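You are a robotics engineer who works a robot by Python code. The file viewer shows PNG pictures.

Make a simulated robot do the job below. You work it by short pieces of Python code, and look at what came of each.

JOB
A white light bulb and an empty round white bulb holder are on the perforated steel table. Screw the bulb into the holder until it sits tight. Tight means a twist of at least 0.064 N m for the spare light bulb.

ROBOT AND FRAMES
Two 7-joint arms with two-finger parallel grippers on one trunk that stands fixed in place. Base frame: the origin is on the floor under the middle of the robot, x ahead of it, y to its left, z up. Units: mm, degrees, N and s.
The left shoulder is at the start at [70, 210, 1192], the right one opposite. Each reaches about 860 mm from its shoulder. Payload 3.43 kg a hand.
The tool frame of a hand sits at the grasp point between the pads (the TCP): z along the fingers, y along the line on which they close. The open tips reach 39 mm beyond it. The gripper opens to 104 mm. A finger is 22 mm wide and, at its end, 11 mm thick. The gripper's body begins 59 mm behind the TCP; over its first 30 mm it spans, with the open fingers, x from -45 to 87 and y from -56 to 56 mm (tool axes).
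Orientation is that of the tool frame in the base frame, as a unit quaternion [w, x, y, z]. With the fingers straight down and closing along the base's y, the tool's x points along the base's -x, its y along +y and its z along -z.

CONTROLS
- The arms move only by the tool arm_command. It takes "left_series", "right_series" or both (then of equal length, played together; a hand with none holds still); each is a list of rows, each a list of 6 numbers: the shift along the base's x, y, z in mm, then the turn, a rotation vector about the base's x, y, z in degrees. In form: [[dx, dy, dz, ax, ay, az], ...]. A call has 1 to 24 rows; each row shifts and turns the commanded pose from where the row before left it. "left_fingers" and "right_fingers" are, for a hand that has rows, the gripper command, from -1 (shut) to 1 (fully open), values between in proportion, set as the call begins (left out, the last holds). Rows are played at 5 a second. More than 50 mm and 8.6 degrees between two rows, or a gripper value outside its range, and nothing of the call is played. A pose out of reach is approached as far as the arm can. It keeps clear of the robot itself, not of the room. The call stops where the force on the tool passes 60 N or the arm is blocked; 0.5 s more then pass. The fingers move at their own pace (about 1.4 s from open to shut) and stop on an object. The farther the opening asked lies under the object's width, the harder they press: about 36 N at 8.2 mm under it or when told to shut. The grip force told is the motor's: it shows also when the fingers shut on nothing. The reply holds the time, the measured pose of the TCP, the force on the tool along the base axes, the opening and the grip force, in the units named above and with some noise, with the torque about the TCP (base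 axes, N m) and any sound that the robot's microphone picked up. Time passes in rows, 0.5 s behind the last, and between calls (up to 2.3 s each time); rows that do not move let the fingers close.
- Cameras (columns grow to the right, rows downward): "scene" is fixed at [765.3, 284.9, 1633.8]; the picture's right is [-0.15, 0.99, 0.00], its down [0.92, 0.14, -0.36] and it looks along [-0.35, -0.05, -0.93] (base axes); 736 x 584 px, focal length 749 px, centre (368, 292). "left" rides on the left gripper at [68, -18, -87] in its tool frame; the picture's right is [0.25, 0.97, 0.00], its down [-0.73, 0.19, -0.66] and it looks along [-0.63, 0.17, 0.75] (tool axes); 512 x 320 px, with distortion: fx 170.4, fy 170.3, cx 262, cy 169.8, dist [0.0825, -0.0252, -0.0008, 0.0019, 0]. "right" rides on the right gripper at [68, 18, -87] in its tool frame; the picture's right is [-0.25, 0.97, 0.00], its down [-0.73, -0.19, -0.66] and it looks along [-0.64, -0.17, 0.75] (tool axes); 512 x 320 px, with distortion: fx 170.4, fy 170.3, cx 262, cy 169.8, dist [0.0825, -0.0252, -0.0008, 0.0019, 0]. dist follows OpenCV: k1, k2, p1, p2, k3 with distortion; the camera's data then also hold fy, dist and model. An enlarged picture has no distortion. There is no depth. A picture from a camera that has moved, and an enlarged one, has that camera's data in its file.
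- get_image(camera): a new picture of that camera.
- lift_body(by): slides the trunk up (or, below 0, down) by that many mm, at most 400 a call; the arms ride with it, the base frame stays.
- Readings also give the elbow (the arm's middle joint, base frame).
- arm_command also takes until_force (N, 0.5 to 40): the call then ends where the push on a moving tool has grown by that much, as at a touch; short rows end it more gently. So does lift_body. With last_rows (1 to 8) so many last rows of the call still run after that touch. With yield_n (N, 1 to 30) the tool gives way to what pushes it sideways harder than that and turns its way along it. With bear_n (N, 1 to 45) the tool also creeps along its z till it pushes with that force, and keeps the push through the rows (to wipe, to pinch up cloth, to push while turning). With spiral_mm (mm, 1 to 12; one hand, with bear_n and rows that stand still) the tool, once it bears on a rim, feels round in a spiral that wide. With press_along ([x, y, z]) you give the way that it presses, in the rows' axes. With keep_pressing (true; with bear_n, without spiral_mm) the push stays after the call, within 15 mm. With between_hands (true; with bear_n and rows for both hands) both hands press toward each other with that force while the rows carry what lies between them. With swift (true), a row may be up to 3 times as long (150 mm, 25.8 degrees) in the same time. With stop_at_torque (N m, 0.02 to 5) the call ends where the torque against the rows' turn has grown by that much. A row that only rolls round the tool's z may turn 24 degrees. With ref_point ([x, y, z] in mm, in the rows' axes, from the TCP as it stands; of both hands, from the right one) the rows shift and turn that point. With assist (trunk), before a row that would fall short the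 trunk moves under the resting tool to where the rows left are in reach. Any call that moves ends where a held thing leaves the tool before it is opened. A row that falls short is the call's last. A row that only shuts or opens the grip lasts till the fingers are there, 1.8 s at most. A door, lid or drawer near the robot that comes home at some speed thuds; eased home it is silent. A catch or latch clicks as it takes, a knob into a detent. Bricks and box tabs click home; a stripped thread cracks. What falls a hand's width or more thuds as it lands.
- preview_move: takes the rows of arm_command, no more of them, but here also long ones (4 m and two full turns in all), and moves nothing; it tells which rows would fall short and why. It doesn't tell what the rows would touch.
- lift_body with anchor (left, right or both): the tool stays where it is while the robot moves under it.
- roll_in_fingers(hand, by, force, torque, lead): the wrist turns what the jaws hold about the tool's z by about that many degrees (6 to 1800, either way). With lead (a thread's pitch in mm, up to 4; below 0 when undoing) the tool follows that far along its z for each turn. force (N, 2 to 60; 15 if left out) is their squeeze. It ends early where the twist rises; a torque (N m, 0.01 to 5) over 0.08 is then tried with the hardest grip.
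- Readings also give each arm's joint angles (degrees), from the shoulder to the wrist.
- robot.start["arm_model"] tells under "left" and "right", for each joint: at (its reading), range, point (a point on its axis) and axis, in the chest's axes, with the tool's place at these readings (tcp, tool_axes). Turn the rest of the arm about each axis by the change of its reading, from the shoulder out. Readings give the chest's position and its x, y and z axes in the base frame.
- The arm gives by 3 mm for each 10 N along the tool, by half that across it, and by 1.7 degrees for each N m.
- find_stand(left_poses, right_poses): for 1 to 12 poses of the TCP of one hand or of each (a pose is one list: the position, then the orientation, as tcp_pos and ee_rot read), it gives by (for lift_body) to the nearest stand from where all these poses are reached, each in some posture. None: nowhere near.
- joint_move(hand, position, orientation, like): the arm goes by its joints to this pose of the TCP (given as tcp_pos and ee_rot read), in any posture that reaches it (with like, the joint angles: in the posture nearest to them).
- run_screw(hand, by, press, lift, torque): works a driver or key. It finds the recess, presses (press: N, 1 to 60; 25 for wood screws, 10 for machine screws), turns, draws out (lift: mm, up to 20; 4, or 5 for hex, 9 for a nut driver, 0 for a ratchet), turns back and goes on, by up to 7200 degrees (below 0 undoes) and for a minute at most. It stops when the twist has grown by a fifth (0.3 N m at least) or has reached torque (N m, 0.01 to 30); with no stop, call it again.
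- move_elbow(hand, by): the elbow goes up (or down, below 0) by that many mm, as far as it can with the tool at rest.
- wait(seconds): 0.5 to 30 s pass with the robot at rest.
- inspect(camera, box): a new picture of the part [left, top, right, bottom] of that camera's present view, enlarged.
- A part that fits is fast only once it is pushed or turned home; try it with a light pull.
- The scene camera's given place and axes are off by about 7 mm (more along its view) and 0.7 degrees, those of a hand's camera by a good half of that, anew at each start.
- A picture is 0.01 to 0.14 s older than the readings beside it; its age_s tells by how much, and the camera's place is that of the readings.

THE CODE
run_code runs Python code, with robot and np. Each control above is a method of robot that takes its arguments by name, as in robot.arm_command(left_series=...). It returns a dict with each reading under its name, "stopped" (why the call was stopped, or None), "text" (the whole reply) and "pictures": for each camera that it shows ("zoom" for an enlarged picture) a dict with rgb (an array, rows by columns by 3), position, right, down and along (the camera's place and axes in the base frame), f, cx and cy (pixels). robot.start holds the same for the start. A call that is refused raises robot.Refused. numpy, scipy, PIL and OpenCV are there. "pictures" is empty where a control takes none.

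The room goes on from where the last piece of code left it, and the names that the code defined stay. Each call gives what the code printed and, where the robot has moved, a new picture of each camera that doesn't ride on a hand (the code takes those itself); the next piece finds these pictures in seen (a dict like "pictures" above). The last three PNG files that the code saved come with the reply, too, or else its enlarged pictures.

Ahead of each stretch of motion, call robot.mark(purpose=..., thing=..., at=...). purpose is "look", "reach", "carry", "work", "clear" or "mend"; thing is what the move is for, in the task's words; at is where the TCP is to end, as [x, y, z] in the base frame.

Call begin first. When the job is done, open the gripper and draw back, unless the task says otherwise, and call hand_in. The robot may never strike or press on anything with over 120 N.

Request:
begin()

```text
The code runs in /workdir/runs/start0.
time_s: 0.0
left_tcp_pos: [344.7, 402.7, 1033.4]
left_ee_rot: [0.0, 0.0, 1.0, -0.001]
left_contact_force: [-0.5, -0.4, -0.4]
left_torque: [-0.02, 0.01, -0.01]
left_gripper_width: 103.7
left_grip_force: 0.0
left_joint angles: [-15.3, 118.5, 18.8, 129.5, -72.8, 21.6, 141.4]
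left_elbow: [143.0, 515.4, 1355.6]
right_tcp_pos: [376.8, 17.4, 1068.2]
right_ee_rot: [0.0, 0.001, 1.0, -0.002]
right_contact_force: [0.4, 0.5, -0.2]
right_torque: [-0.01, -0.03, 0.01]
right_gripper_width: 104.0
right_grip_force: 0.1
right_joint angles: [132.8, 4.3, -108.7, 117.9, -55.8, 30.6, -154.1]
right_elbow: [337.8, -207.0, 1427.6]
trunk travel left (down, up): [-687.0, 253.0]
chest position: [3.0, 1.9, 1191.3]
chest axes: [[1.0, 0.0, -0.003], [0.0, 1.0, -0.0019], [0.003, 0.0019, 1.0]]
at 0 s; pictures: scene
```

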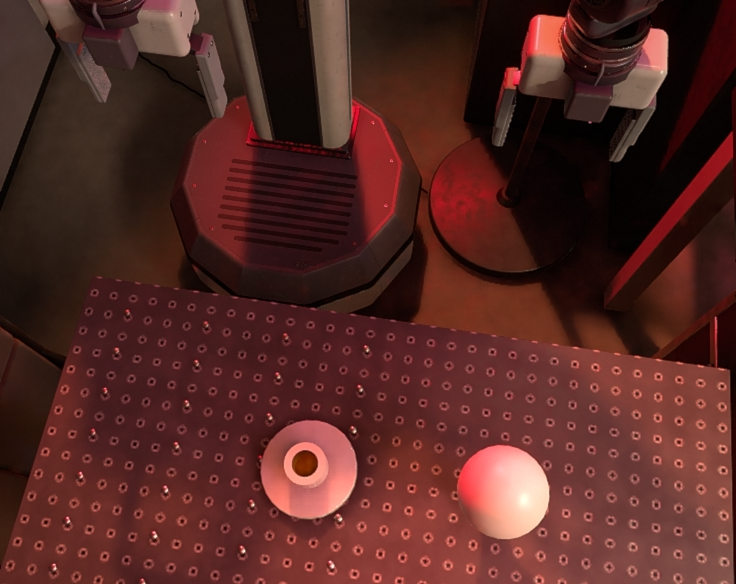

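```python
from PIL import Image
import cv2
print(robot.start.keys())
p=robot.start['pictures']['scene']
print({k:v for k,v in p.items() if k!='rgb'})
z1=robot.inspect(camera='scene',box=[240,390,390,540])
z2=robot.inspect(camera='scene',box=[430,420,580,570])
print({k:v for k,v in z1['pictures']['zoom'].items() if k!='rgb'})
L=robot.get_image(camera='left'); R=robot.get_image(camera='right')
Image.fromarray(z1['pictures']['zoom']['rgb']).save('z1.png')
Image.fromarray(z2['pictures']['zoom']['rgb']).save('z2.png')
Image.fromarray(np.vstack([L['pictures']['left']['rgb'],R['pictures']['right']['rgb']])).resize((1024,1280)).save('h.png')
print({k:v for k,v in L['pictures']['left'].items() if k!='rgb'})
print(robot.start['arm_model'])
```

```text
dict_keys(['stopped', 'text', 'time_s', 'left_tcp_pos', 'left_ee_rot', 'left_contact_force', 'left_torque', 'left_gripper_width', 'left_grip_force', 'left_joint angles', 'left_elbow', 'right_tcp_pos', 'right_ee_rot', 'right_contact_force', 'right_torque', 'right_gripper_width', 'right_grip_force', 'right_joint angles', 'right_elbow', 'trunk travel left (down, up)', 'chest position', 'chest axes', 'pictures', 'arm_model'])
{'position': array([ 765.3,  284.9, 1633.8]), 'right': array([-0.1504,  0.9886,  0.    ]), 'down': array([ 0.9235,  0.1405, -0.3568]), 'along': array([-0.3528, -0.0537, -0.9342]), 'f': 749.0, 'cx': 368.0, 'cy': 292.0, 'age_s': 0.085}
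{'position': array([ 765.3,  284.9, 1633.8]), 'right': array([-0.1504,  0.9886,  0.    ]), 'down': array([ 0.9235,  0.1405, -0.3568]), 'along': array([-0.3528, -0.0537, -0.9342]), 'f': 2916.1, 'cx': 574.3, 'cy': -381.5, 'age_s': 0.085}
{'position': array([ 276.1,  385.1, 1121.4]), 'right': array([-2.522e-01,  9.676e-01, -1.000e-04]), 'down': array([0.7304, 0.1904, 0.6559]), 'along': array([ 0.6346,  0.1654, -0.7549]), 'f': 170.4, 'cx': 262.0, 'cy': 169.8, 'fy': 170.3, 'dist': array([ 0.0825, -0.0252, -0.0008,  0.0019,  0.    ]), 'model': 'radial', 'age_s': 0.077}
{'left': {'at': [-15.28, 118.54, 18.84, 129.52, -72.77, 21.64, 141.41], 'range': [[-66.0, 170.0], [-23.0, 147.0], [-147.0, 147.0], [2.0, 144.0], [-84.0, 84.0], [-115.0, 115.0], [-172.0, 172.0]], 'point': [[66.5, 136.5, 0.7], [66.5, 207.2, 0.8], [79.7, 300.7, 50.2], [140.6, 514.2, 166.1], [314.9, 380.6, 116.3], [337.1, 398.2, 46.1], [337.4, 398.4, -8.9]], 'axis': [[0.0, -1.0, -0.0019], [0.9654, 0.0005, -0.2607], [-0.1245, -0.8776, -0.4629], [0.0951, 0.4539, -0.886], [-0.7245, -0.5788, -0.3742], [-0.6239, 0.7815, -0.0009], [-0.0051, -0.003, 1.0]], 'slides': [False, False, False, False, False, False, False], 'tcp': [338.1, 398.8, -153.4], 'tool_axes': [[-1.0, -0.0002, -0.0051], [-0.0002, 1.0, 0.003], [0.0051, 0.003, -1.0]]}, 'right': {'at': [132.79, 4.25, -108.75, 117.87, -55.83, 30.56, -154.11], 'range': [[-66.0, 170.0], [-23.0, 147.0], [-147.0, 147.0], [2.0, 144.0], [-84.0, 84.0], [-115.0, 115.0], [-172.0, 172.0]], 'point': [[66.5, -141.1, 0.2], [66.5, -211.8, 0.0], [144.2, -219.9, 72.4], [333.8, -210.0, 235.7], [334.4, -4.4, 143.8], [369.4, 12.6, 78.8], [369.8, 12.8, 23.8]], 'axis': [[0.0, -1.0, -0.0019], [0.6815, 0.0014, -0.7318], [0.7298, -0.0754, 0.6795], [-0.6279, 0.3192, 0.7098], [0.7716, 0.3749, 0.5139], [-0.4372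, 0.8994, 0.0002], [0.0056, 0.003, -1.0]], 'slides': [False, False, False, False, False, False, False], 'tcp': [370.6, 13.2, -120.7], 'tool_axes': [[-1.0, -0.0006, -0.0056], [-0.0006, 1.0, 0.003], [0.0056, 0.003, -1.0]]}}
at 0 s; pictures: z1.png, z2.png, h.png
```

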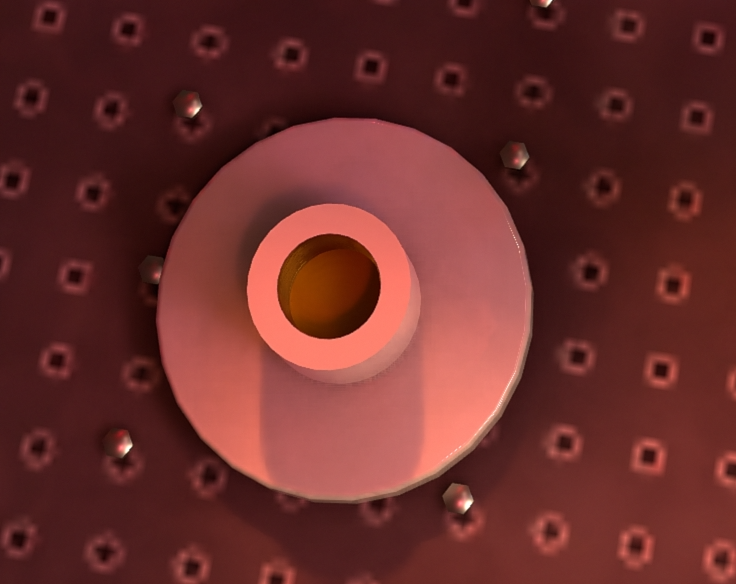

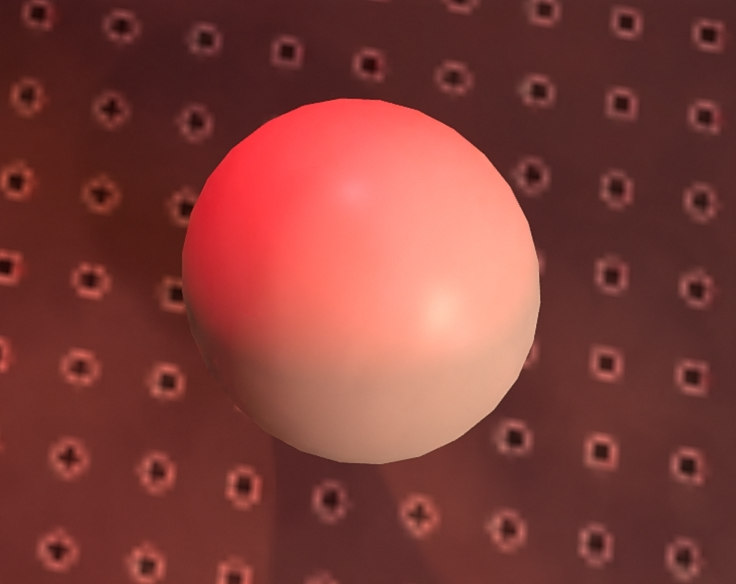

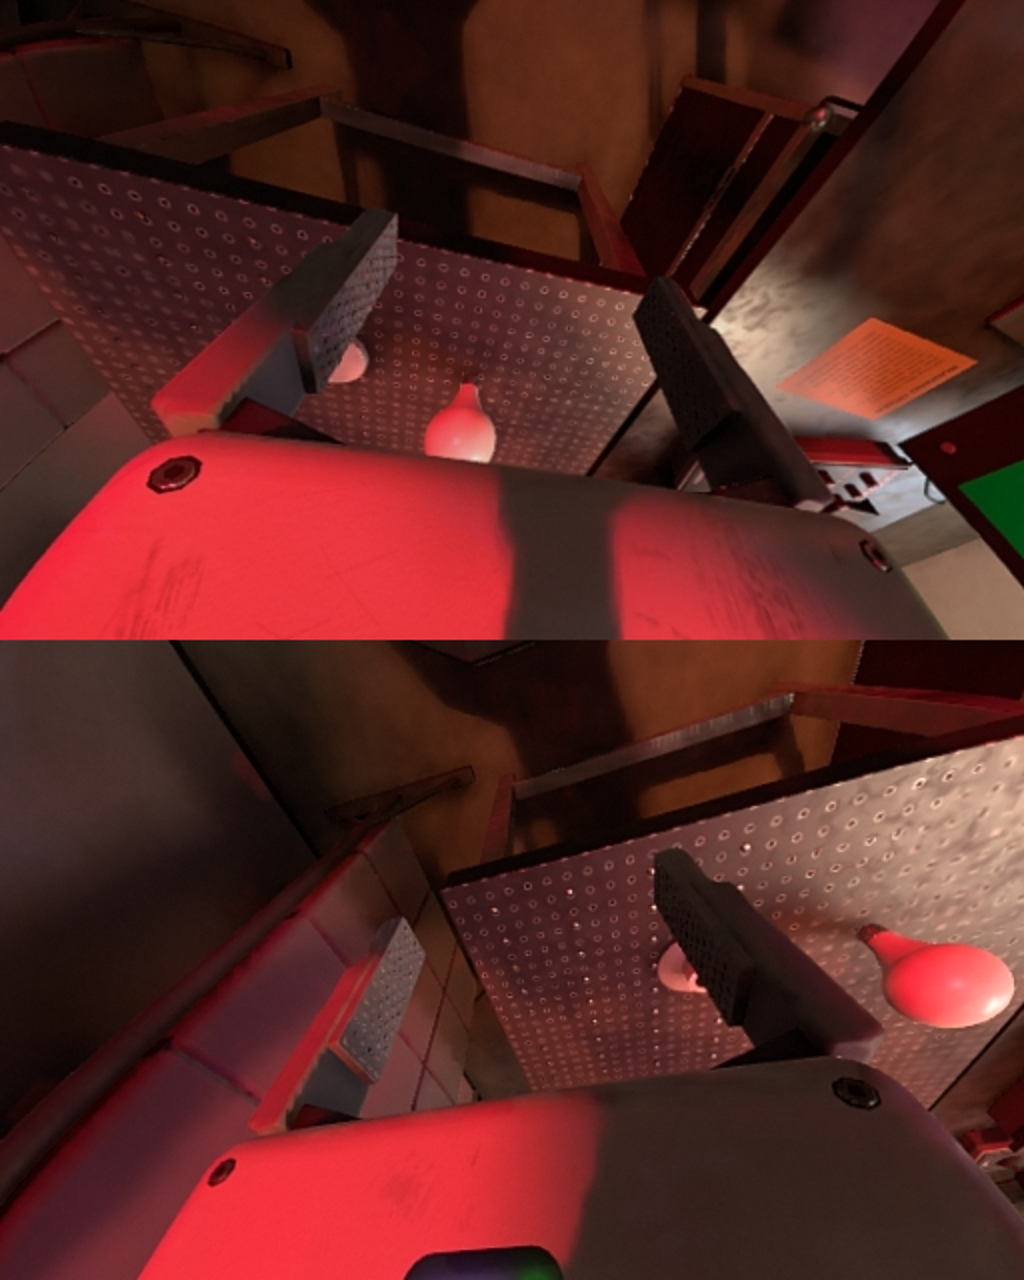

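```python
zl=robot.inspect(camera='left',box=[150,160,270,240])['pictures']['zoom']
zr=robot.inspect(camera='right',box=[412,125,512,205])['pictures']['zoom']
zr2=robot.inspect(camera='right',box=[300,125,400,205])['pictures']['zoom']
for n,z in (('a',zl),('b',zr),('c',zr2)):
    Image.fromarray(z['rgb']).save(n+'.png'); print(z['rgb'].shape,{k:v for k,v in z.items() if k!='rgb'})
```

```text
(320, 512, 3) {'position': array([ 276.1,  385.1, 1121.4]), 'right': array([-2.522e-01,  9.676e-01, -1.000e-04]), 'down': array([0.7304, 0.1904, 0.6559]), 'along': array([ 0.6346,  0.1654, -0.7549]), 'f': 689.1, 'cx': 460.3, 'cy': 39.3, 'age_s': 0.077}
(320, 512, 3) {'position': array([ 307.8,   36.3, 1154.6]), 'right': array([ 2.524e-01,  9.676e-01, -8.000e-04]), 'down': array([ 0.7299, -0.1899,  0.6567]), 'along': array([ 0.6353, -0.1663, -0.7542]), 'f': 716.4, 'cx': -533.0, 'cy': 178.5, 'age_s': 0.07}
(320, 512, 3) {'position': array([ 307.8,   36.3, 1154.6]), 'right': array([ 2.524e-01,  9.676e-01, -8.000e-04]), 'down': array([ 0.7299, -0.1899,  0.6567]), 'along': array([ 0.6353, -0.1663, -0.7542]), 'f': 688.3, 'cx': -86.7, 'cy': 178.9, 'age_s': 0.07}
at 0 s; pictures: a.png, b.png, c.png
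```

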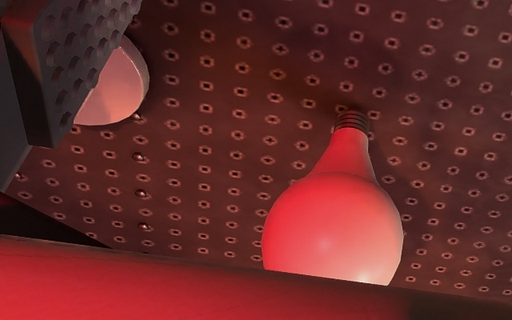

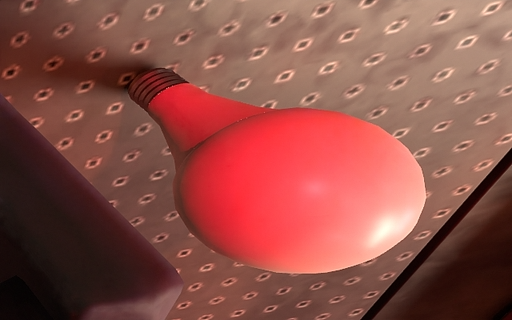

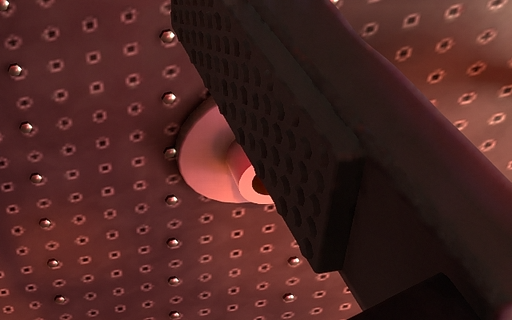

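```python
from scipy.optimize import least_squares
from scipy.spatial.transform import Rotation as Rot
from scipy import ndimage as ndi
def ray(p,u,v):
    u=np.atleast_1d(np.array(u,float)); v=np.atleast_1d(np.array(v,float))
    if 'dist' in p:
        K=np.array([[p['f'],0,p['cx']],[0,p['fy'],p['cy']],[0,0,1]])
        q=cv2.undistortPoints(np.stack([u,v],1).reshape(-1,1,2),K,np.array(p['dist'])).reshape(-1,2)
        x,y=q[:,0],q[:,1]
    else:
        x=(u-p['cx'])/p['f']; y=(v-p['cy'])/p['f']
    d=x[:,None]*p['right']+y[:,None]*p['down']+p['along']
    return d/np.linalg.norm(d,axis=1,keepdims=True)
def proj(p,X):
    X=np.atleast_2d(X)-p['position']
    c=np.stack([X@p['right'],X@p['down'],X@p['along']],1)
    if 'dist' in p:
        K=np.array([[p['f'],0,p['cx']],[0,p['fy'],p['cy']],[0,0,1]])
        return cv2.projectPoints(c,np.zeros(3),np.zeros(3),K,np.array(p['dist']))[0].reshape(-1,2)
    return np.stack([p['f']*c[:,0]/c[:,2]+p['cx'],p['f']*c[:,1]/c[:,2]+p['cy']],1)
def onz(p,u,v,z):
    d=ray(p,u,v); t=(z-p['position'][2])/d[:,2]
    return p['position']+d*t[:,None]
def tri(rays):
    A=np.zeros((3,3));b=np.zeros(3)
    for o,d in rays:
        M=np.eye(3)-np.outer(d,d);A+=M;b+=M@o
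    X=np.linalg.solve(A,b)
    return X,[np.linalg.norm(np.cross(X-o,d)) for o,d in rays]
def cone(p,pts):
    pts=np.array(pts,float);d=ray(p,pts[:,0],pts[:,1])
    a=np.linalg.lstsq(d,np.ones(len(d)),rcond=None)[0]
    n=np.linalg.norm(a);ax=a/n;th=np.arccos(1/n)
    return ax,th,np.degrees(np.arccos(d@ax)-th)
Z1=z1['pictures']['zoom'];Z2=z2['pictures']['zoom']
cs=cone(Z2,[(355,98),(182,268),(540,290),(370,464),(235,150),(485,150),(483,415),(235,404)])
cl=cone(zl,[(262,243),(270,208),(289,186),(403,240),(396,208),(398,268),(264,265)])
cr=cone(zr,[(300,108),(380,127),(426,195),(400,248),(320,272),(240,258),(190,222),(175,185)])
print(cs,cl,cr,sep='\n')
X,e=tri([(Z2['position'],cs[0]),(zl['position'],cl[0]),(zr['position'],cr[0])]);print(X,e)
for p_,c in ((Z2,cs),(zl,cl),(zr,cr)): print(2*np.linalg.norm(X-p_['position'])*np.sin(c[1]))
print(tri([(zl['position'],ray(zl,352,120)[0]),(zr['position'],ray(zr,150,84)[0])]))
```

```text
(array([-0.12782757,  0.15397242, -0.97977171]), np.float64(0.05738416138534185), array([-2.59836504e-05,  1.75058108e-02, -9.88485256e-03,  3.04106876e-02,
       -5.42295352e-02,  5.37359390e-02, -5.68596898e-02,  1.77321651e-02]))
(array([ 0.84485696,  0.0403914 , -0.53346532]), np.float64(0.09555083985292544), array([-0.06221968,  0.06659783,  0.01663174, -0.0183615 , -0.05374782,
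        0.06574562, -0.01611115]))
(array([ 0.61465206,  0.61974514, -0.48797419]), np.float64(0.07457260226626414), array([ 0.00948636, -0.04193065, -0.07791154,  0.1417594 ,  0.02308068,
       -0.11740247, -0.0633081 ,  0.11923297]))
[667.86823915 402.87319736 870.96598484] [np.float64(2.775189752570122), np.float64(2.7826978402048432), np.float64(4.018681660204854)]
89.24388134935224
88.78669416175931
87.45496665937942
(array([675.6279889 , 403.5347315 , 761.35369222]), [np.float64(2.624688252848975), np.float64(2.6246882528489626)])
at 0 s; pictures: none, as the robot has not moved
```

```python
S=robot.get_image(camera='scene')['pictures']['scene']
L0=L['pictures']['left'];R0=R['pictures']['right']
def ortho(p,z,x0=420,x1=820,y0=-80,y1=640,s=1.5):
    xs=np.arange(x0,x1,1/s);ys=np.arange(y0,y1,1/s)
    XX,YY=np.meshgrid(xs,ys,indexing='ij')
    uv=proj(p,np.stack([XX.ravel(),YY.ravel(),np.full(XX.size,z)],1)).astype(np.float32)
    return cv2.remap(p['rgb'],uv[:,0].reshape(XX.shape),uv[:,1].reshape(XX.shape),cv2.INTER_CUBIC)
ZL=robot.inspect(camera='left',box=[100,100,330,240])['pictures']['zoom']
ZR=robot.inspect(camera='right',box=[215,60,470,230])['pictures']['zoom']
o=[ortho(p_,750) for p_ in (S,ZL,ZR)]
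for i,oo in enumerate(o): Image.fromarray((255*(oo/255.)**0.7).astype(np.uint8)).save(f'o{i}.png')
```

```text
at 0 s; pictures: o0.png, o1.png, o2.png
```

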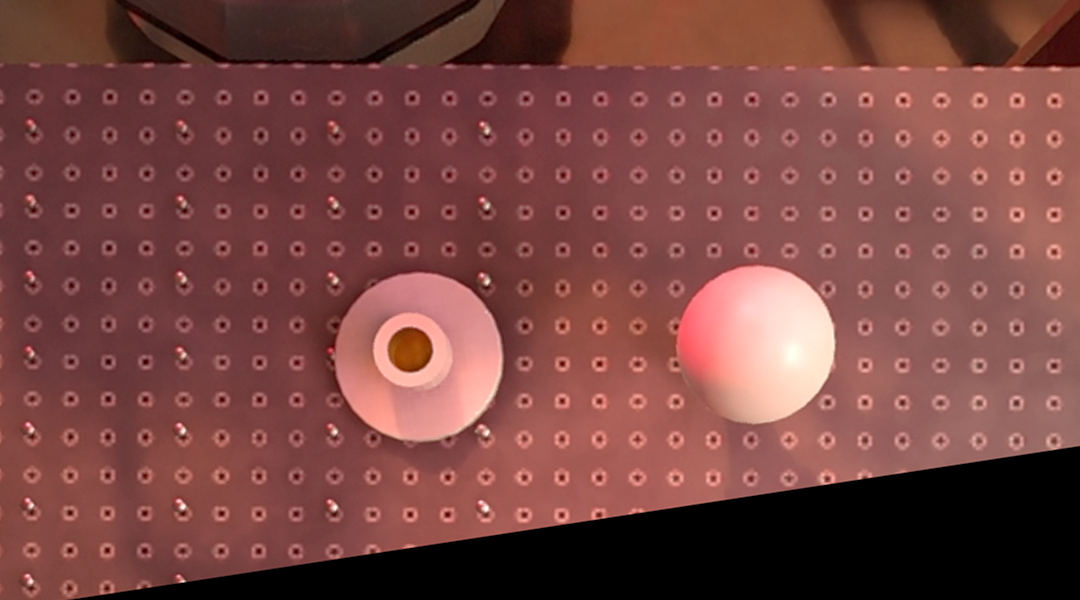

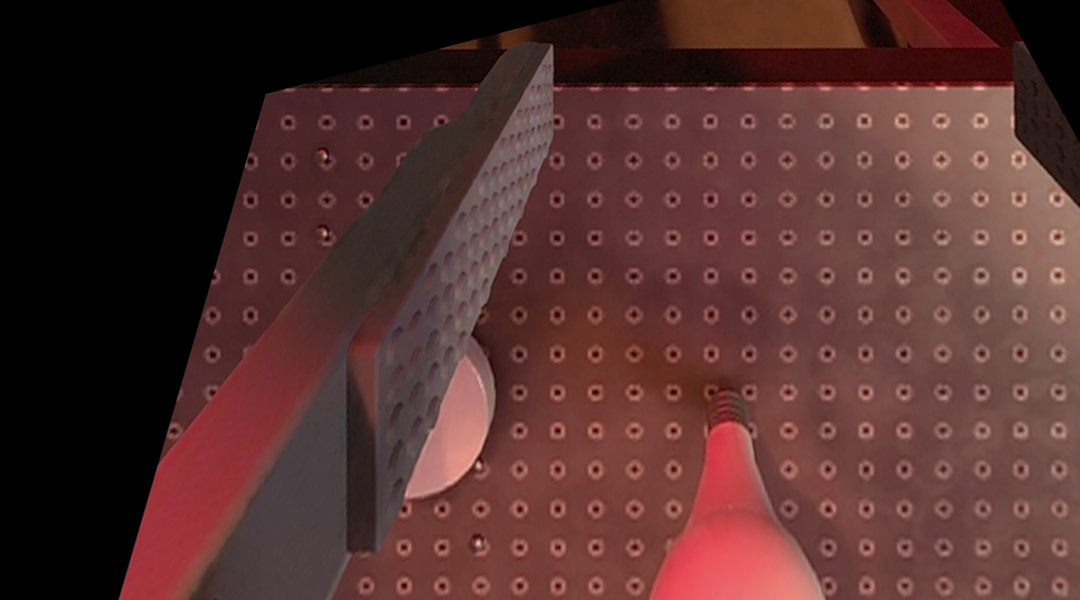

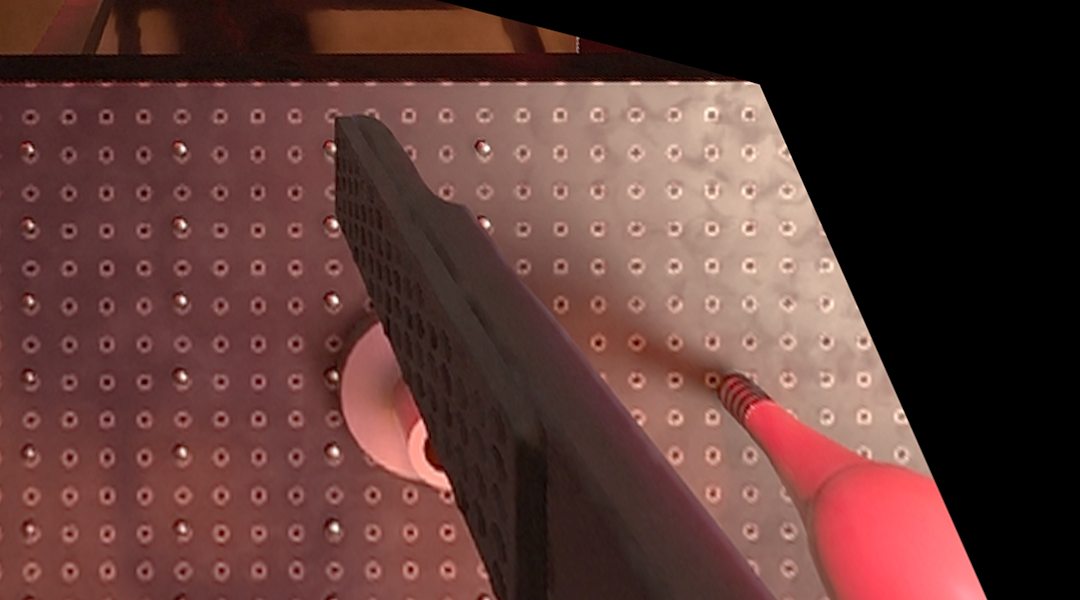

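```python
def holes(p,z,x0=420,x1=820,y0=-80,y1=640,s=3,thr=0.55):
    o=ortho(p,z,x0,x1,y0,y1,s).astype(np.float32).sum(2)
    n=int(7*s);yy,xx=np.mgrid[-n:n+1,-n:n+1];r=np.hypot(xx,yy)/s
    T=(np.exp(-((r-4.0)/1.0)**2)-0.9*np.exp(-(r/2.2)**4)).astype(np.float32)
    m=cv2.matchTemplate(o,T,cv2.TM_CCOEFF_NORMED)
    pk=(m==ndi.maximum_filter(m,size=int(15*s)))&(m>thr)
    out=[]
    for i,j in zip(*np.nonzero(pk)):
        if 0<i<m.shape[0]-1 and 0<j<m.shape[1]-1:
            di=0.5*(m[i-1,j]-m[i+1,j])/(m[i-1,j]-2*m[i,j]+m[i+1,j]-1e-9);dj=0.5*(m[i,j-1]-m[i,j+1])/(m[i,j-1]-2*m[i,j]+m[i,j+1]-1e-9)
            out.append([x0+(i+di+n)/s,y0+(j+dj+n)/s,z])
    return np.array(out)
def index(P,seed,pitch):
    # seed: position of hole (0,0)
    ij=np.round((P[:,:2]-seed)/pitch);res=P[:,:2]-seed-ij*pitch
    ok=np.linalg.norm(res,axis=1)<4
    for _ in range(3):
        H,_m=cv2.findHomography(ij[ok],P[ok,:2],cv2.RANSAC,1.0)
        q=cv2.perspectiveTransform(P[None,:,:2].copy(),np.linalg.inv(H))[0]
        ij=np.round(q);ok=np.linalg.norm(q-ij,axis=1)<0.04
    return ij[ok],P[ok]
obs={}
for n,p_,sd,pt in (('scene',S,(563,99),25.2),('left',ZL,(557,121),25.67),('right',ZR,(560,115),25.25)):
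    P=holes(p_,750);ij,P=index(P,np.array([420+sd[1]/1.5,-80+sd[0]/1.5]),pt)
    obs[n]=(p_,ij,proj(p_,P));print(n,len(P))
def adj(p,e):
    # e: shift and turn in camera axes
    q=dict(p);M=np.stack([p['right'],p['down'],p['along']],1)
    U,_,Vt=np.linalg.svd(M);M=U@Vt
    q['position']=p['position']+M@e[:3]
    M2=M@Rot.from_rotvec(np.radians(e[3:6])).as_matrix()
    q['right'],q['down'],q['along']=M2.T
    return q
def gridpts(g,ij):
    c,s_=np.cos(np.radians(g[3])),np.sin(np.radians(g[3]))
    return np.stack([g[0]+g[4]*(c*ij[:,0]-s_*ij[:,1]),g[1]+g[4]*(s_*ij[:,0]+c*ij[:,1]),np.full(len(ij),g[2])],1)
names=['scene','left','right']
def resid(x):
    r=[]
    for k,n in enumerate(names):
        e=x[5+6*k:11+6*k];p_,ij,uv=obs[n]
        r.append(((proj(adj(p_,e),gridpts(x,ij))-uv)/0.4).ravel())
        sc=1 if n=='scene' else 0.55
        r.append(e/(np.array([4,4,7,.4,.4,.4])*sc))
    r.append([(x[4]-25)/0.2])
    return np.concatenate(r)
x0=np.r_[490,295,757,0,25,np.zeros(18)]
sol=least_squares(resid,x0);x=sol.x;np.set_printoptions(precision=3,suppress=True)
print(x[:5],x[5:].reshape(3,6),np.std(sol.fun),np.sqrt(np.diag(np.linalg.inv(sol.jac.T@sol.jac)))[:5],sep='\n')
E={n:x[5+6*k:11+6*k] for k,n in enumerate(names)};G=x[:5]
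a2,al,ar=adj(Z2,E['scene']),adj(zl,E['left']),adj(zr,E['right'])
cs=cone(a2,[(355,98),(182,268),(540,290),(370,464),(235,150),(485,150),(483,415),(235,404)])
cl=cone(al,[(262,243),(270,208),(289,186),(403,240),(396,208),(398,268),(264,265)])
cr=cone(ar,[(300,108),(380,127),(426,195),(400,248),(320,272),(240,258),(190,222),(175,185)])
X,e=tri([(a2['position'],cs[0]),(al['position'],cl[0]),(ar['position'],cr[0])]);print(X,e)
for p_,c in ((a2,cs),(al,cl),(ar,cr)): print(2*np.linalg.norm(X-p_['position'])*np.sin(c[1]))
a1=adj(Z1,E['scene']);ar2=adj(zr2,E['right'])
for z in (765,780,790,800,810):
    print(z,onz(a1,[329,278,381,248,411],[286,286,286,286,286],z)[:,:2].tolist(), onz(ar2,[238,252],[185,183],z))
```

```text
scene 272
left 203
right 184
[491.399 291.304 759.02    0.17   24.898]
[[-1.504  6.126  0.63   0.232 -0.189 -0.378]
 [-0.221 -1.393 -0.946  0.339 -0.136 -0.001]
 [ 0.547  0.344 -4.768  0.047  0.004  0.031]]
0.39497417174617433
[2.019 1.546 2.913 0.137 0.125]
[667.493 402.237 870.539] [np.float64(0.4499697341649379), np.float64(0.47492326046910405), np.float64(0.6819693614612072)]
89.07433564756957
88.9994693895813
87.79515903479228
765 [[658.4527391824406, 192.96914018931147], [660.8035635459757, 178.2351461056461], [656.0558810620386, 207.99165480724002], [662.186429010014, 169.56791775728738], [654.6731062423511, 216.65831503432685]] [[704.527 189.157 765.   ]
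 [705.091 199.371 765.   ]]
780 [[660.4014434495247, 194.5499894642951], [662.7115503721052, 180.07119544722497], [658.0461000975196, 209.31230669724067], [664.0704639221877, 171.55408778163144], [656.6872756217828, 217.82885608170383]] [[689.3   183.377 780.   ]
 [689.843 193.201 780.   ]]
790 [[661.7005796275807, 195.6038889809508], [663.9835415895247, 181.29522834161088], [659.3729127878403, 210.19274129057447], [665.3264871969702, 172.87820113119412], [658.0300552080705, 218.60921677995515]] [[679.149 179.524 790.   ]
 [679.677 189.088 790.   ]]
800 [[662.9997158056367, 196.65778849760656], [665.2555328069443, 182.51926123599682], [660.699725478161, 211.07317588390825], [666.5825104717527, 174.2023144807568], [659.3728347943584, 219.3895774782065]] [[668.998 175.671 800.   ]
 [669.512 184.975 800.   ]]
810 [[664.2988519836928, 197.71168801426228], [666.527524024364, 183.74329413038274], [662.0265381684817, 211.95361047724202], [667.8385337465352, 175.5264278303195], [660.7156143806461, 220.1699381764578]] [[658.847 171.817 810.   ]
 [659.347 180.862 810.   ]]
at 0 s; pictures: none, as the robot has not moved
```

```python
B=X.copy()
q0=[0,0,1,0]
print(robot.find_stand(left_poses=[[667.5,402.2,870.5]+q0,[667.5,402.2,970]+q0,[663,197,930]+q0,[663,197,880]+q0])['text'])
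cur=np.array(robot.start['left_tcp_pos'])
pts=[cur,[667.5,402.2,975],[667.5,402.2,870.5],[667.5,402.2,930],[663,197,930],[663,197,880]]
rows=[list(np.array(b)-np.array(a))+[0,0,0] for a,b in zip(pts[:-1],pts[1:])]
r=robot.preview_move(left_series=rows);print(r)
r=robot.preview_move(left_series=rows+[[0,0,0,0,0,-30]]*11);print(r['text'])
zh=robot.inspect(camera='right',box=[318,143,378,183])['pictures']['zoom']
zc=robot.inspect(camera='left',box=[205,180,265,220])['pictures']['zoom']
def circ(c,r,n=48):
    t=np.linspace(0,2*np.pi,n,endpoint=False);return np.array(c)+np.stack([r*np.cos(t),r*np.sin(t),0*t],1)
def over(p,sets,name,k=2,gam=0.7):
    im=cv2.resize((255*(p['rgb']/255.)**gam).astype(np.uint8),None,fx=k,fy=k,interpolation=cv2.INTER_CUBIC)
    for s_ in sets:
        for u,v in proj(p,s_): cv2.circle(im,(int(round((u+.5)*k-.5)),int(round((v+.5)*k-.5))),1,(0,255,0),-1)
    Image.fromarray(im).save(name)
over(adj(zh,E['right']),[circ([663,196.6,799],22.8),circ([663,196.6,799],14.4),circ([663,196.6,768],54.5)],'a.png')
over(adj(zc,E['left']),[circ([667.5,402.2,759],6,16),circ([667.5,402.2,783],13,24)],'b.png')
over(a1,[circ([663,196.6,799],22.8),circ([663,196.6,799],14.4),circ([663,196.6,768],54.5),circ([663,196.6,775],14.4)],'c.png')
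```

```text
by: None
{'stopped': None, 'text': 'left hand would fall short: row 1, 2, 3, 4, 5 (row 1: joint 1, 2 at its end (1 is at the shoulder); short by 72.0 mm and 0.0 degrees; another posture of the arm reaches the last pose; with assist the robot looks for a place from which the rows are in reach)', 'left hand would fall short': 'row 1, 2, 3, 4, 5 (row 1: joint 1, 2 at its end (1 is at the shoulder); short by 72.0 mm and 0.0 degrees; another posture of the arm reaches the last pose; with assist the robot looks for a place from which the rows are in reach)', 'pictures': {}}
left hand would fall short: row 1, 2, 3, 4, 5, 6, 7, 8, 9, 10, 11, 12, 13, 14, 15, 16 (row 1: joint 1, 2 at its end (1 is at the shoulder); short by 72.0 mm and 0.0 degrees; another posture of the arm reaches the last pose; with assist the robot looks for a place from which the rows are in reach)
at 0 s; pictures: scene, a.png, b.png, c.png
```

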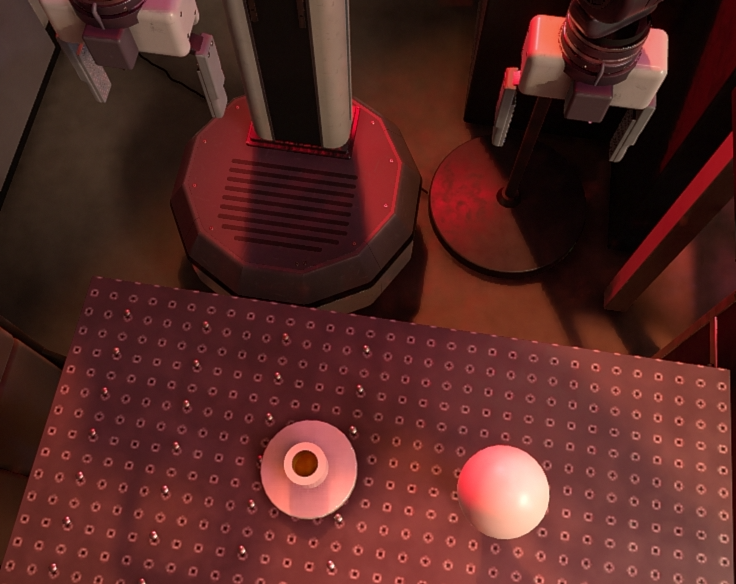

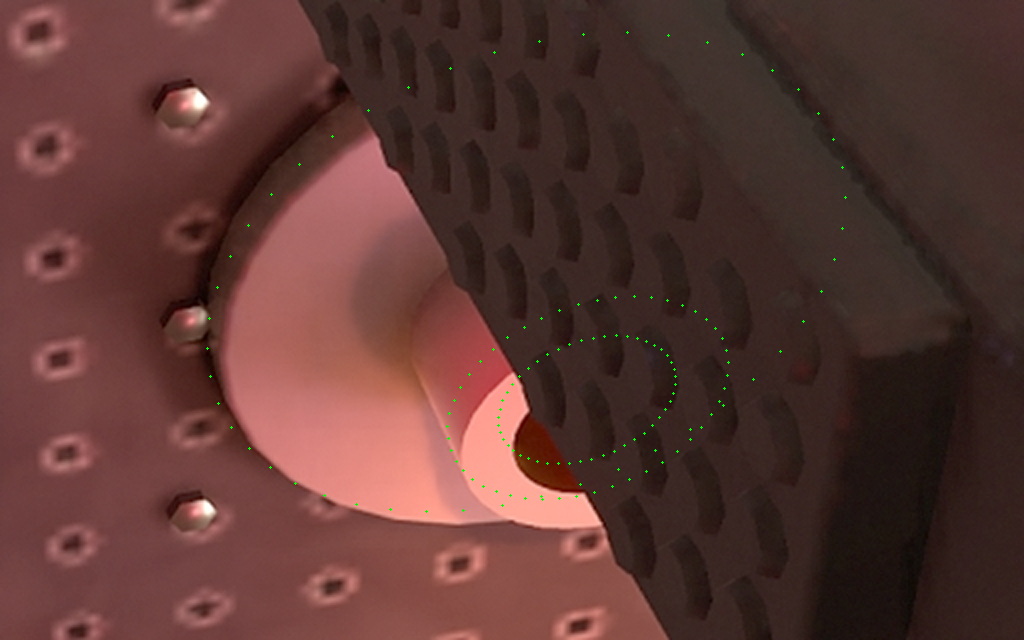

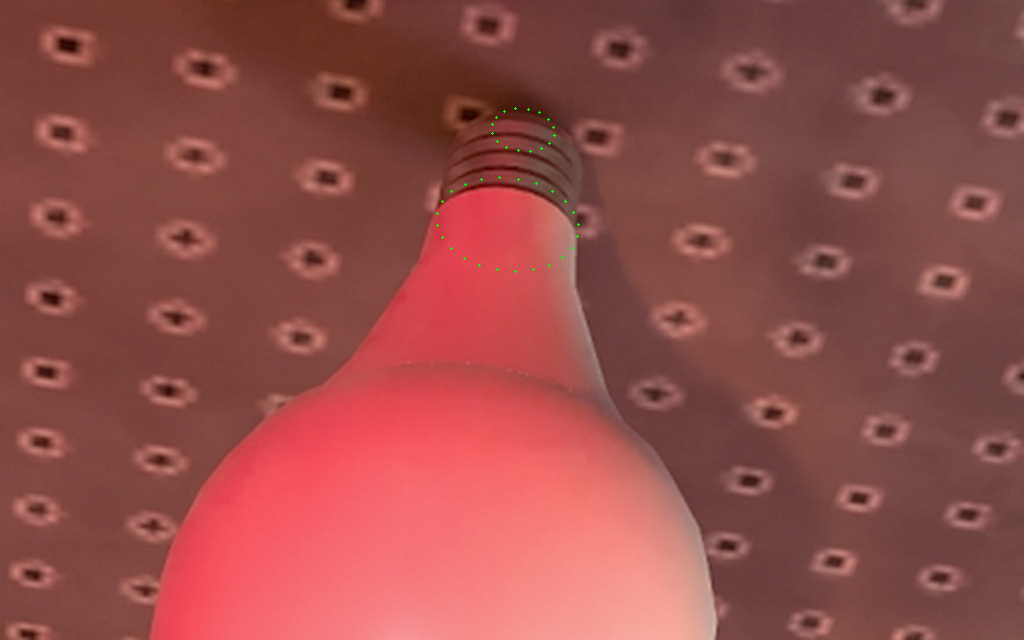

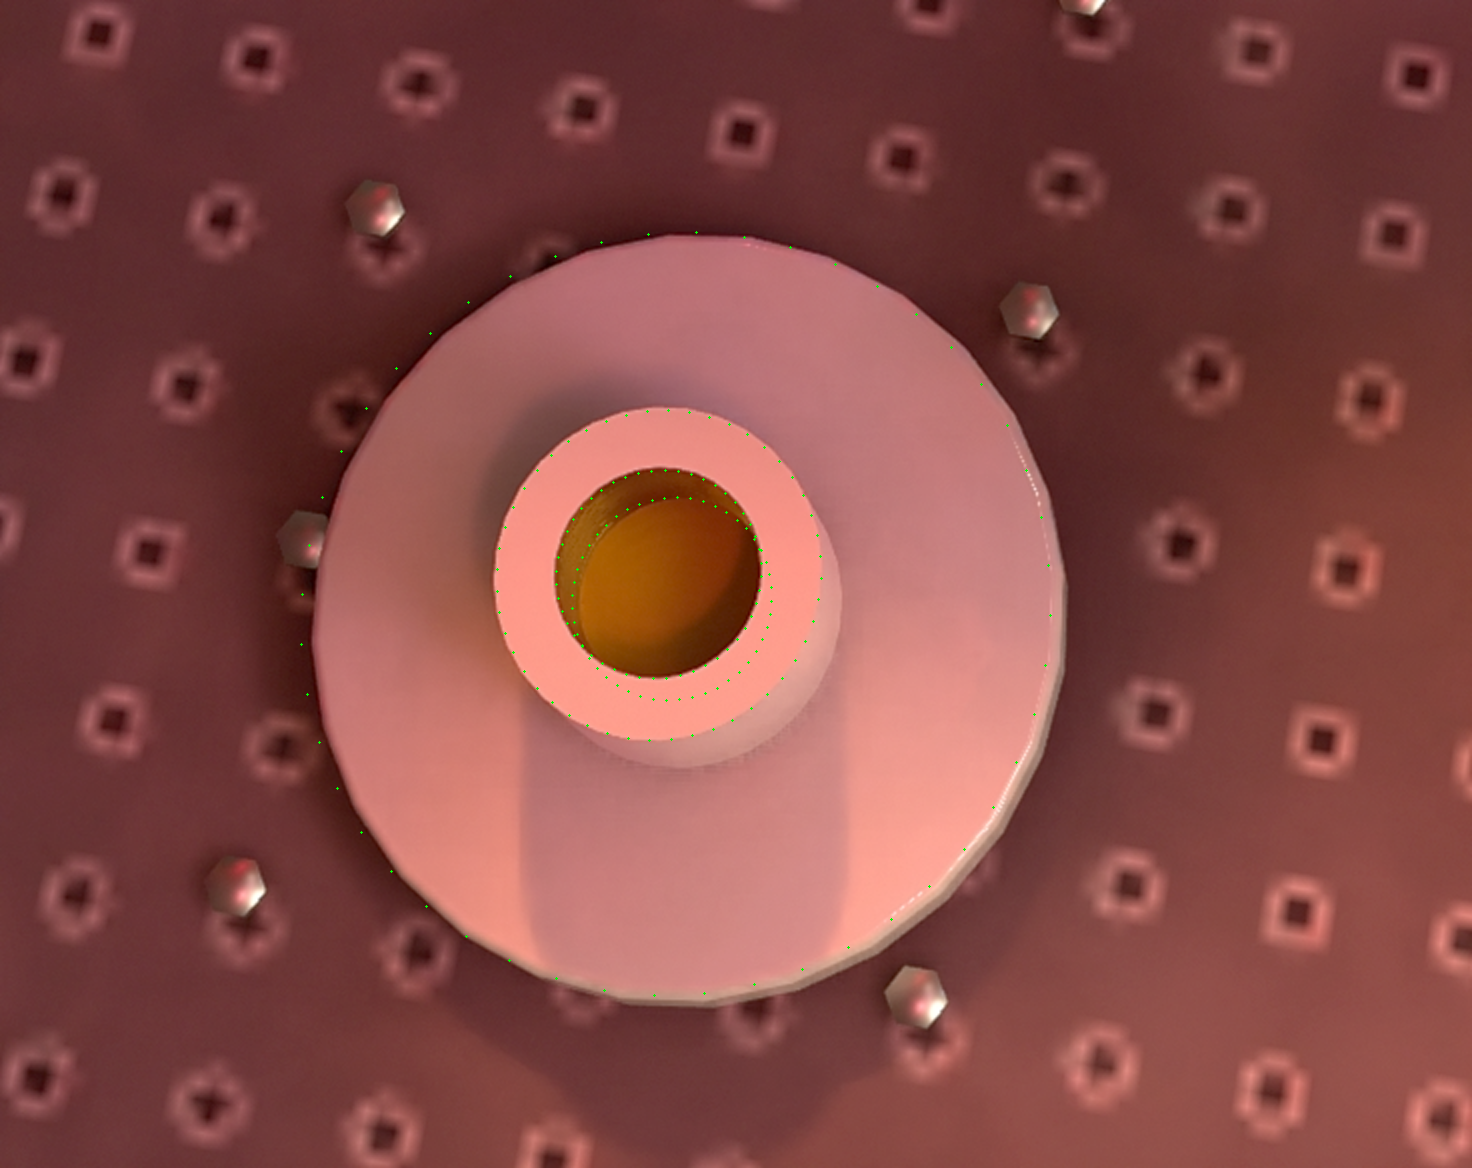

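```python
ah=adj(zh,E['right'])
def hf(x):
    r=[]
    def add(p,pts,z,rad):
        pts=(np.array(pts,float)+.5)/2-.5
        P=onz(p,pts[:,0],pts[:,1],z);r.extend(np.linalg.norm(P[:,:2]-x[:2],axis=1)-rad)
    add(a1,[(661,406),(494,578),(822,572),(652,741)],x[2],x[3])
    add(a1,[(661,467),(555,575),(762,571),(655,678)],x[2],x[4])
    add(ah,[(461,451),(479,401),(510,373),(480,501),(540,526),(590,527)],x[2],x[3])
    add(ah,[(514,445),(526,414),(530,478),(575,492)],x[2],x[4])
    add(a1,[(700,236),(315,640),(1060,600),(680,996)],x[5],x[6])
    add(ah,[(223,350),(255,250),(350,148),(265,455),(420,521)],x[5],x[6])
    return r
s=least_squares(hf,[663,197,805,22.7,14.4,771,54.5]);print(s.x,np.std(s.fun));HX=s.x
AM=robot.start['arm_model']
def fk(q,side='left',chest=None,full=False):
    m=AM[side];T=np.eye(3);t=np.zeros(3);pts=[]
    for i in range(7):
        a=np.array(m['axis'][i]);a/=np.linalg.norm(a);p=np.array(m['point'][i])
        pts.append(T@p+t)
        Ri=Rot.from_rotvec(a*np.radians(q[i]-m['at'][i])).as_matrix()
        t=T@(p-Ri@p)+t;T=T@Ri
    C=np.array(robot.start['chest axes']).T;c=np.array(robot.start['chest position']) if chest is None else np.array(chest)
    pos=C@(T@np.array(m['tcp'])+t)+c;Rm=C@T@np.array(m['tool_axes']).T
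    if full: return pos,Rm,np.array(pts)@C.T+c
    return pos,Rm
print(fk(AM['left']['at'],full=True))
for P_ in ([667.5,402.2,870.5],[667.5,402.2,930],[667.5,402.2,970],[664,197,930],[664,197,885]):
    print(P_,robot.find_stand(left_poses=[P_+q0])['text'],'|',robot.find_stand(right_poses=[P_+q0])['text'])
```

```text
[663.608 197.561 805.396  23.384  14.707 771.139  53.771] 0.49820841536433064
(array([ 340.64 ,  400.409, 1036.128]), array([[-1.   , -0.   ,  0.002],
       [-0.   ,  1.   ,  0.001],
       [-0.002,  0.001, -1.   ]]), array([[  69.502,  138.401, 1191.541],
       [  69.502,  209.102, 1191.507],
       [  82.851,  302.695, 1240.69 ],
       [ 144.098,  516.416, 1356.001],
       [ 318.249,  382.721, 1305.932],
       [ 340.238,  400.188, 1235.632],
       [ 340.373,  400.283, 1180.631]]))
[667.5, 402.2, 870.5] by: None | by: None
[667.5, 402.2, 930] by: None | by: None
[667.5, 402.2, 970] by: None | by: None
[664, 197, 930] by: 0.0 | by: None
[664, 197, 885] by: -100.0 | by: None
at 0 s; pictures: scene
```

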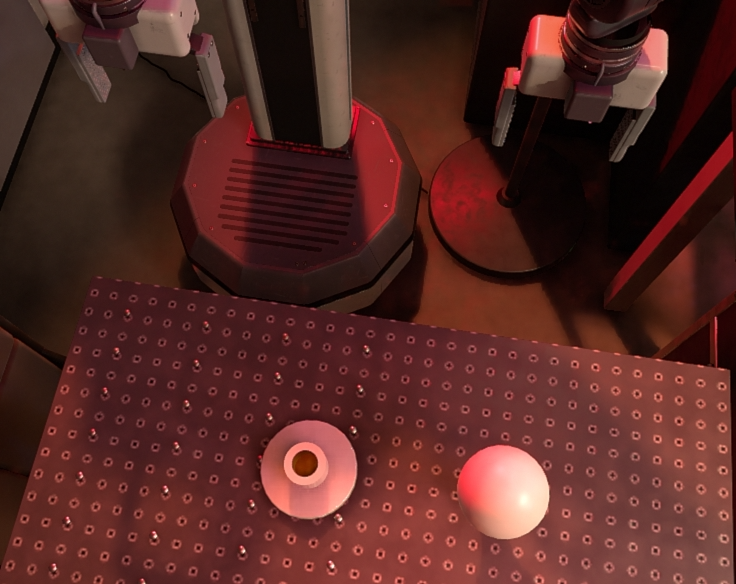

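```python
RD=np.diag([-1.,1,-1])
lo,hi=np.array(AM['left']['range']).T
def ik(P,Rm,q0_,side='left',chest=None,w=0.002):
    def f(q):
        p,Rq=fk(q,side,chest)
        return np.r_[p-P,300*Rot.from_matrix(Rq@Rm.T).as_rotvec(),w*(q-q0_)]
    s=least_squares(f,np.clip(q0_,lo+1.01,hi-1.01),bounds=(lo+1,hi-1),max_nfev=60)
    return s.x,np.linalg.norm(s.fun[:6])
def ori(tilt,az,yaw=0):
    # fingers lean outward toward azimuth az by tilt
    ax=np.array([np.sin(np.radians(az)),-np.cos(np.radians(az)),0])
    return Rot.from_rotvec(ax*np.radians(tilt)).as_matrix()@Rot.from_euler('z',yaw,degrees=True).as_matrix()@RD
def quat(Rm):
    x,y,z,w=Rot.from_matrix(Rm).as_quat();return [float(w),float(x),float(y),float(z)]
print(ori(10,18)[:,2])
rng=np.random.default_rng(0)
ch=np.array(robot.start['chest position'])
for dz in (0,-100):
  for P_,Rm,n in (([664,197.5,885],RD,'holder'),(B,ori(8,18),'b8'),(B,ori(12,18),'b12')):
    print(dz,n)
    for k in range(6):
        q,e=ik(np.array(P_),Rm,np.array(AM['left']['at']) if k==0 else rng.uniform(lo,hi),chest=ch+[0,0,dz])
        if e<15 or k==0: print('   ',np.round(q),round(e,1))
for t in (3,5,7,9,12,15):
    print(t,robot.find_stand(left_poses=[list(B)+quat(ori(t,18))])['text'],robot.find_stand(left_poses=[list(B)+quat(ori(t,18)),list(B+[0,0,60])+quat(ori(t,18)),[664,197,885]+q0])['text'])
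```

```text
[ 0.165  0.054 -0.985]
0 holder
    [-65. 146.  43.  92. -44.  16. 149.] 125.5
    [  98.    6. -141.   42.  -57.   41.  136.] 0.0
    [  99.   -8.  146.   46.   51.   43. -139.] 0.0
0 b8
    [-65. 146.  20.  76. -29.  21. 138.] 67.1
    [ 53.  15.  13.  52. -10. -99. -10.] 0.0
    [ 80.  11.  37.   5.  68. -52. -86.] 0.0
0 b12
    [-65. 146.  20.  77. -28.  17. 139.] 59.2
    [ 83.  30. -81.  27. -75. -11.  85.] 0.0
-100 holder
    [-65. 146.  58.  86. -61.  19. 143.] 99.6
    [ 102.   -4.  135.   27.   80.   45. -113.] 0.0
    [  86.    6.   10.    5.  -83. -100.   76.] 0.0
    [ 108.    5. -142.   43.  -65.   48.  131.] 0.0
-100 b8
    [-65. 146.  37.  64. -52.  27. 124.] 33.4
    [ 109.   10.  143.   50.   46.   43. -162.] 0.0
    [ 77.  23.  13.  21. -77. -97.  51.] 0.0
    [ 77.  23.  14.  22. -77. -97.  50.] 0.0
    [ 101.   23. -129.   30.  -73.   32.  100.] 0.0
-100 b12
    [-65. 146.  37.  65. -51.  24. 126.] 22.3
    [ 96.  30. -93.  32. -83.  -2.  91.] 0.0
3 by: -100.0 by: None
5 by: -100.0 by: -100.0
7 by: -100.0 by: -100.0
9 by: -100.0 by: -100.0
12 by: -100.0 by: -100.0
15 by: -100.0 by: -100.0
at 0 s; pictures: scene
```

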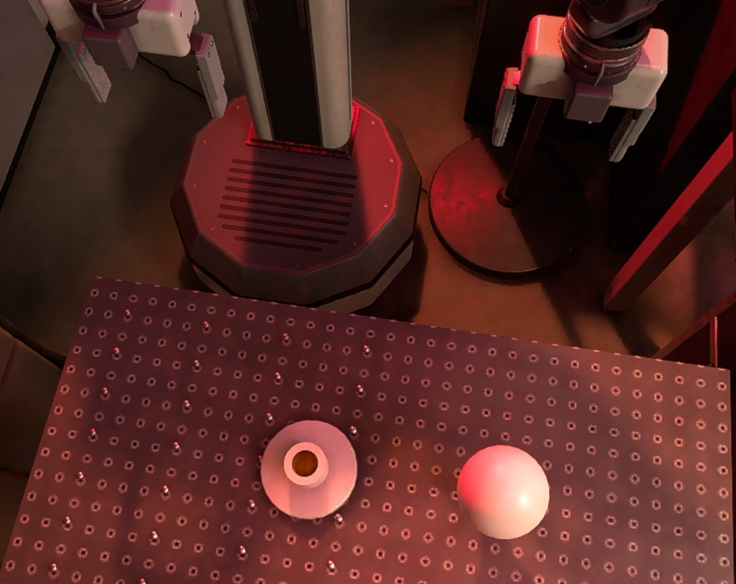

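```python
aS=adj(S,E['scene']);aL=adj(L0,E['left']);aR=adj(R0,E['right'])
print('table corner',onz(aS,730,368,759),onz(aL,[348,295],[151,236],759))
print('floor things',onz(aS,[510,607],[197,305],0), onz(aL,[343,310],[38,108],0))
ZW=robot.inspect(camera='left',box=[290,0,512,200])['pictures']['zoom']
Image.fromarray((255*(ZW['rgb']/255.)**0.55).astype(np.uint8)).resize((1024,640)).save('a.png')
Image.fromarray((255*(S['rgb']/255.)**0.5).astype(np.uint8)).resize((1104,876)).save('b.png')
Image.fromarray((255*(L0['rgb']/255.)**0.5).astype(np.uint8)).resize((1024,640)).save('c.png')
q_s=np.array(AM['left']['at'])
for t in (3,4,4.5,5):
    q,e=ik(B,ori(t,18,18),np.array([101,23,-125,30,-60,32,120.]),chest=ch+[0,0,-100]);print(t,np.round(q),e)
Rg=ori(4.5,18,18)
rad=np.array([np.cos(np.radians(18)),np.sin(np.radians(18)),0])
PRE=B-35*rad+[0,0,95]
for like in ([105,23,-125,50,-60,32,120.],[105,23,-140,50,-50,40,130.]):
    qp,e=ik(PRE+[0,0,100],Rg,np.array(like));print(np.round(qp),e)
    for u in np.linspace(0,1,9):
        p_,Rm,pts=fk(q_s+(qp-q_s)*u,full=True);print(round(u,2),np.round(p_),np.round(Rm[:,2],2),'elbow',np.round(pts[3]),'wrist',np.round(pts[5]))
```

```text
table corner [[466.339 675.112 759.   ]] [[461.314 654.679 759.   ]
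 [889.337 682.994 759.   ]]
floor things [[-153.303  488.449    0.   ]
 [  93.146  735.967    0.   ]] [[253.972 798.696   0.   ]
 [613.608 793.118   0.   ]]
3 [ 101.   19. -146.   25.  -68.   50.  121.] 7.633300066115513
4 [ 101.   19. -146.   25.  -68.   49.  122.] 4.06570506377187
4.5 [ 101.   19. -146.   25.  -67.   49.  122.] 2.2837469421647474
5 [ 101.   19. -146.   25.  -67.   49.  122.] 0.5030539302643159
[ 116.   24. -139.   42.  -78.   41.  122.] 9.635492736478886e-05
0.0 [ 341.  400. 1036.] [ 0.  0. -1.] elbow [ 144.  516. 1356.] wrist [ 340.  400. 1236.]
0.12 [ 335.  443. 1004.] [ 0.04 -0.21 -0.98] elbow [  98.  549. 1294.] wrist [ 328.  485. 1199.]
0.25 [341. 447. 950.] [ 0.06 -0.43 -0.9 ] elbow [  90.  564. 1219.] wrist [ 329.  532. 1130.]
0.38 [365. 417. 893.] [ 0.04 -0.6  -0.8 ] elbow [ 123.  559. 1153.] wrist [ 357.  535. 1053.]
0.5 [402. 369. 853.] [-0.04 -0.68 -0.73] elbow [ 186.  537. 1115.] wrist [411. 504. 999.]
0.62 [447. 329. 839.] [-0.14 -0.66 -0.74] elbow [ 261.  500. 1115.] wrist [476. 461. 986.]
0.75 [503. 319. 856.] [-0.19 -0.53 -0.83] elbow [ 328.  452. 1155.] wrist [ 542.  424. 1022.]
0.88 [571. 345. 924.] [-0.13 -0.29 -0.95] elbow [ 371.  396. 1227.] wrist [ 596.  403. 1113.]
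1.0 [ 634.  391. 1066.] [ 0.07  0.02 -1.  ] elbow [ 378.  336. 1317.] wrist [ 619.  387. 1264.]
[ 119.   24. -146.   48.  -71.   45.  128.] 5.9742690306431366e-05
0.0 [ 341.  400. 1036.] [ 0.  0. -1.] elbow [ 144.  516. 1356.] wrist [ 340.  400. 1236.]
0.12 [ 333.  438. 1002.] [ 0.03 -0.23 -0.97] elbow [  97.  550. 1294.] wrist [ 327.  482. 1197.]
0.25 [339. 436. 947.] [ 0.06 -0.45 -0.89] elbow [  90.  564. 1218.] wrist [ 328.  526. 1125.]
0.38 [364. 400. 893.] [ 0.03 -0.62 -0.78] elbow [ 124.  559. 1152.] wrist [ 358.  525. 1049.]
0.5 [401. 349. 855.] [-0.06 -0.71 -0.71] elbow [ 187.  537. 1116.] wrist [412. 490. 996.]
0.62 [445. 310. 840.] [-0.16 -0.68 -0.71] elbow [ 263.  500. 1119.] wrist [477. 446. 983.]
0.75 [500. 303. 856.] [-0.21 -0.54 -0.81] elbow [ 329.  452. 1162.] wrist [ 541.  411. 1019.]
0.88 [569. 335. 922.] [-0.14 -0.3  -0.94] elbow [ 369.  397. 1237.] wrist [ 596.  395. 1111.]
1.0 [ 634.  391. 1066.] [ 0.07  0.02 -1.  ] elbow [ 372.  338. 1329.] wrist [ 619.  387. 1264.]
at 0 s; pictures: a.png, b.png, c.png
```

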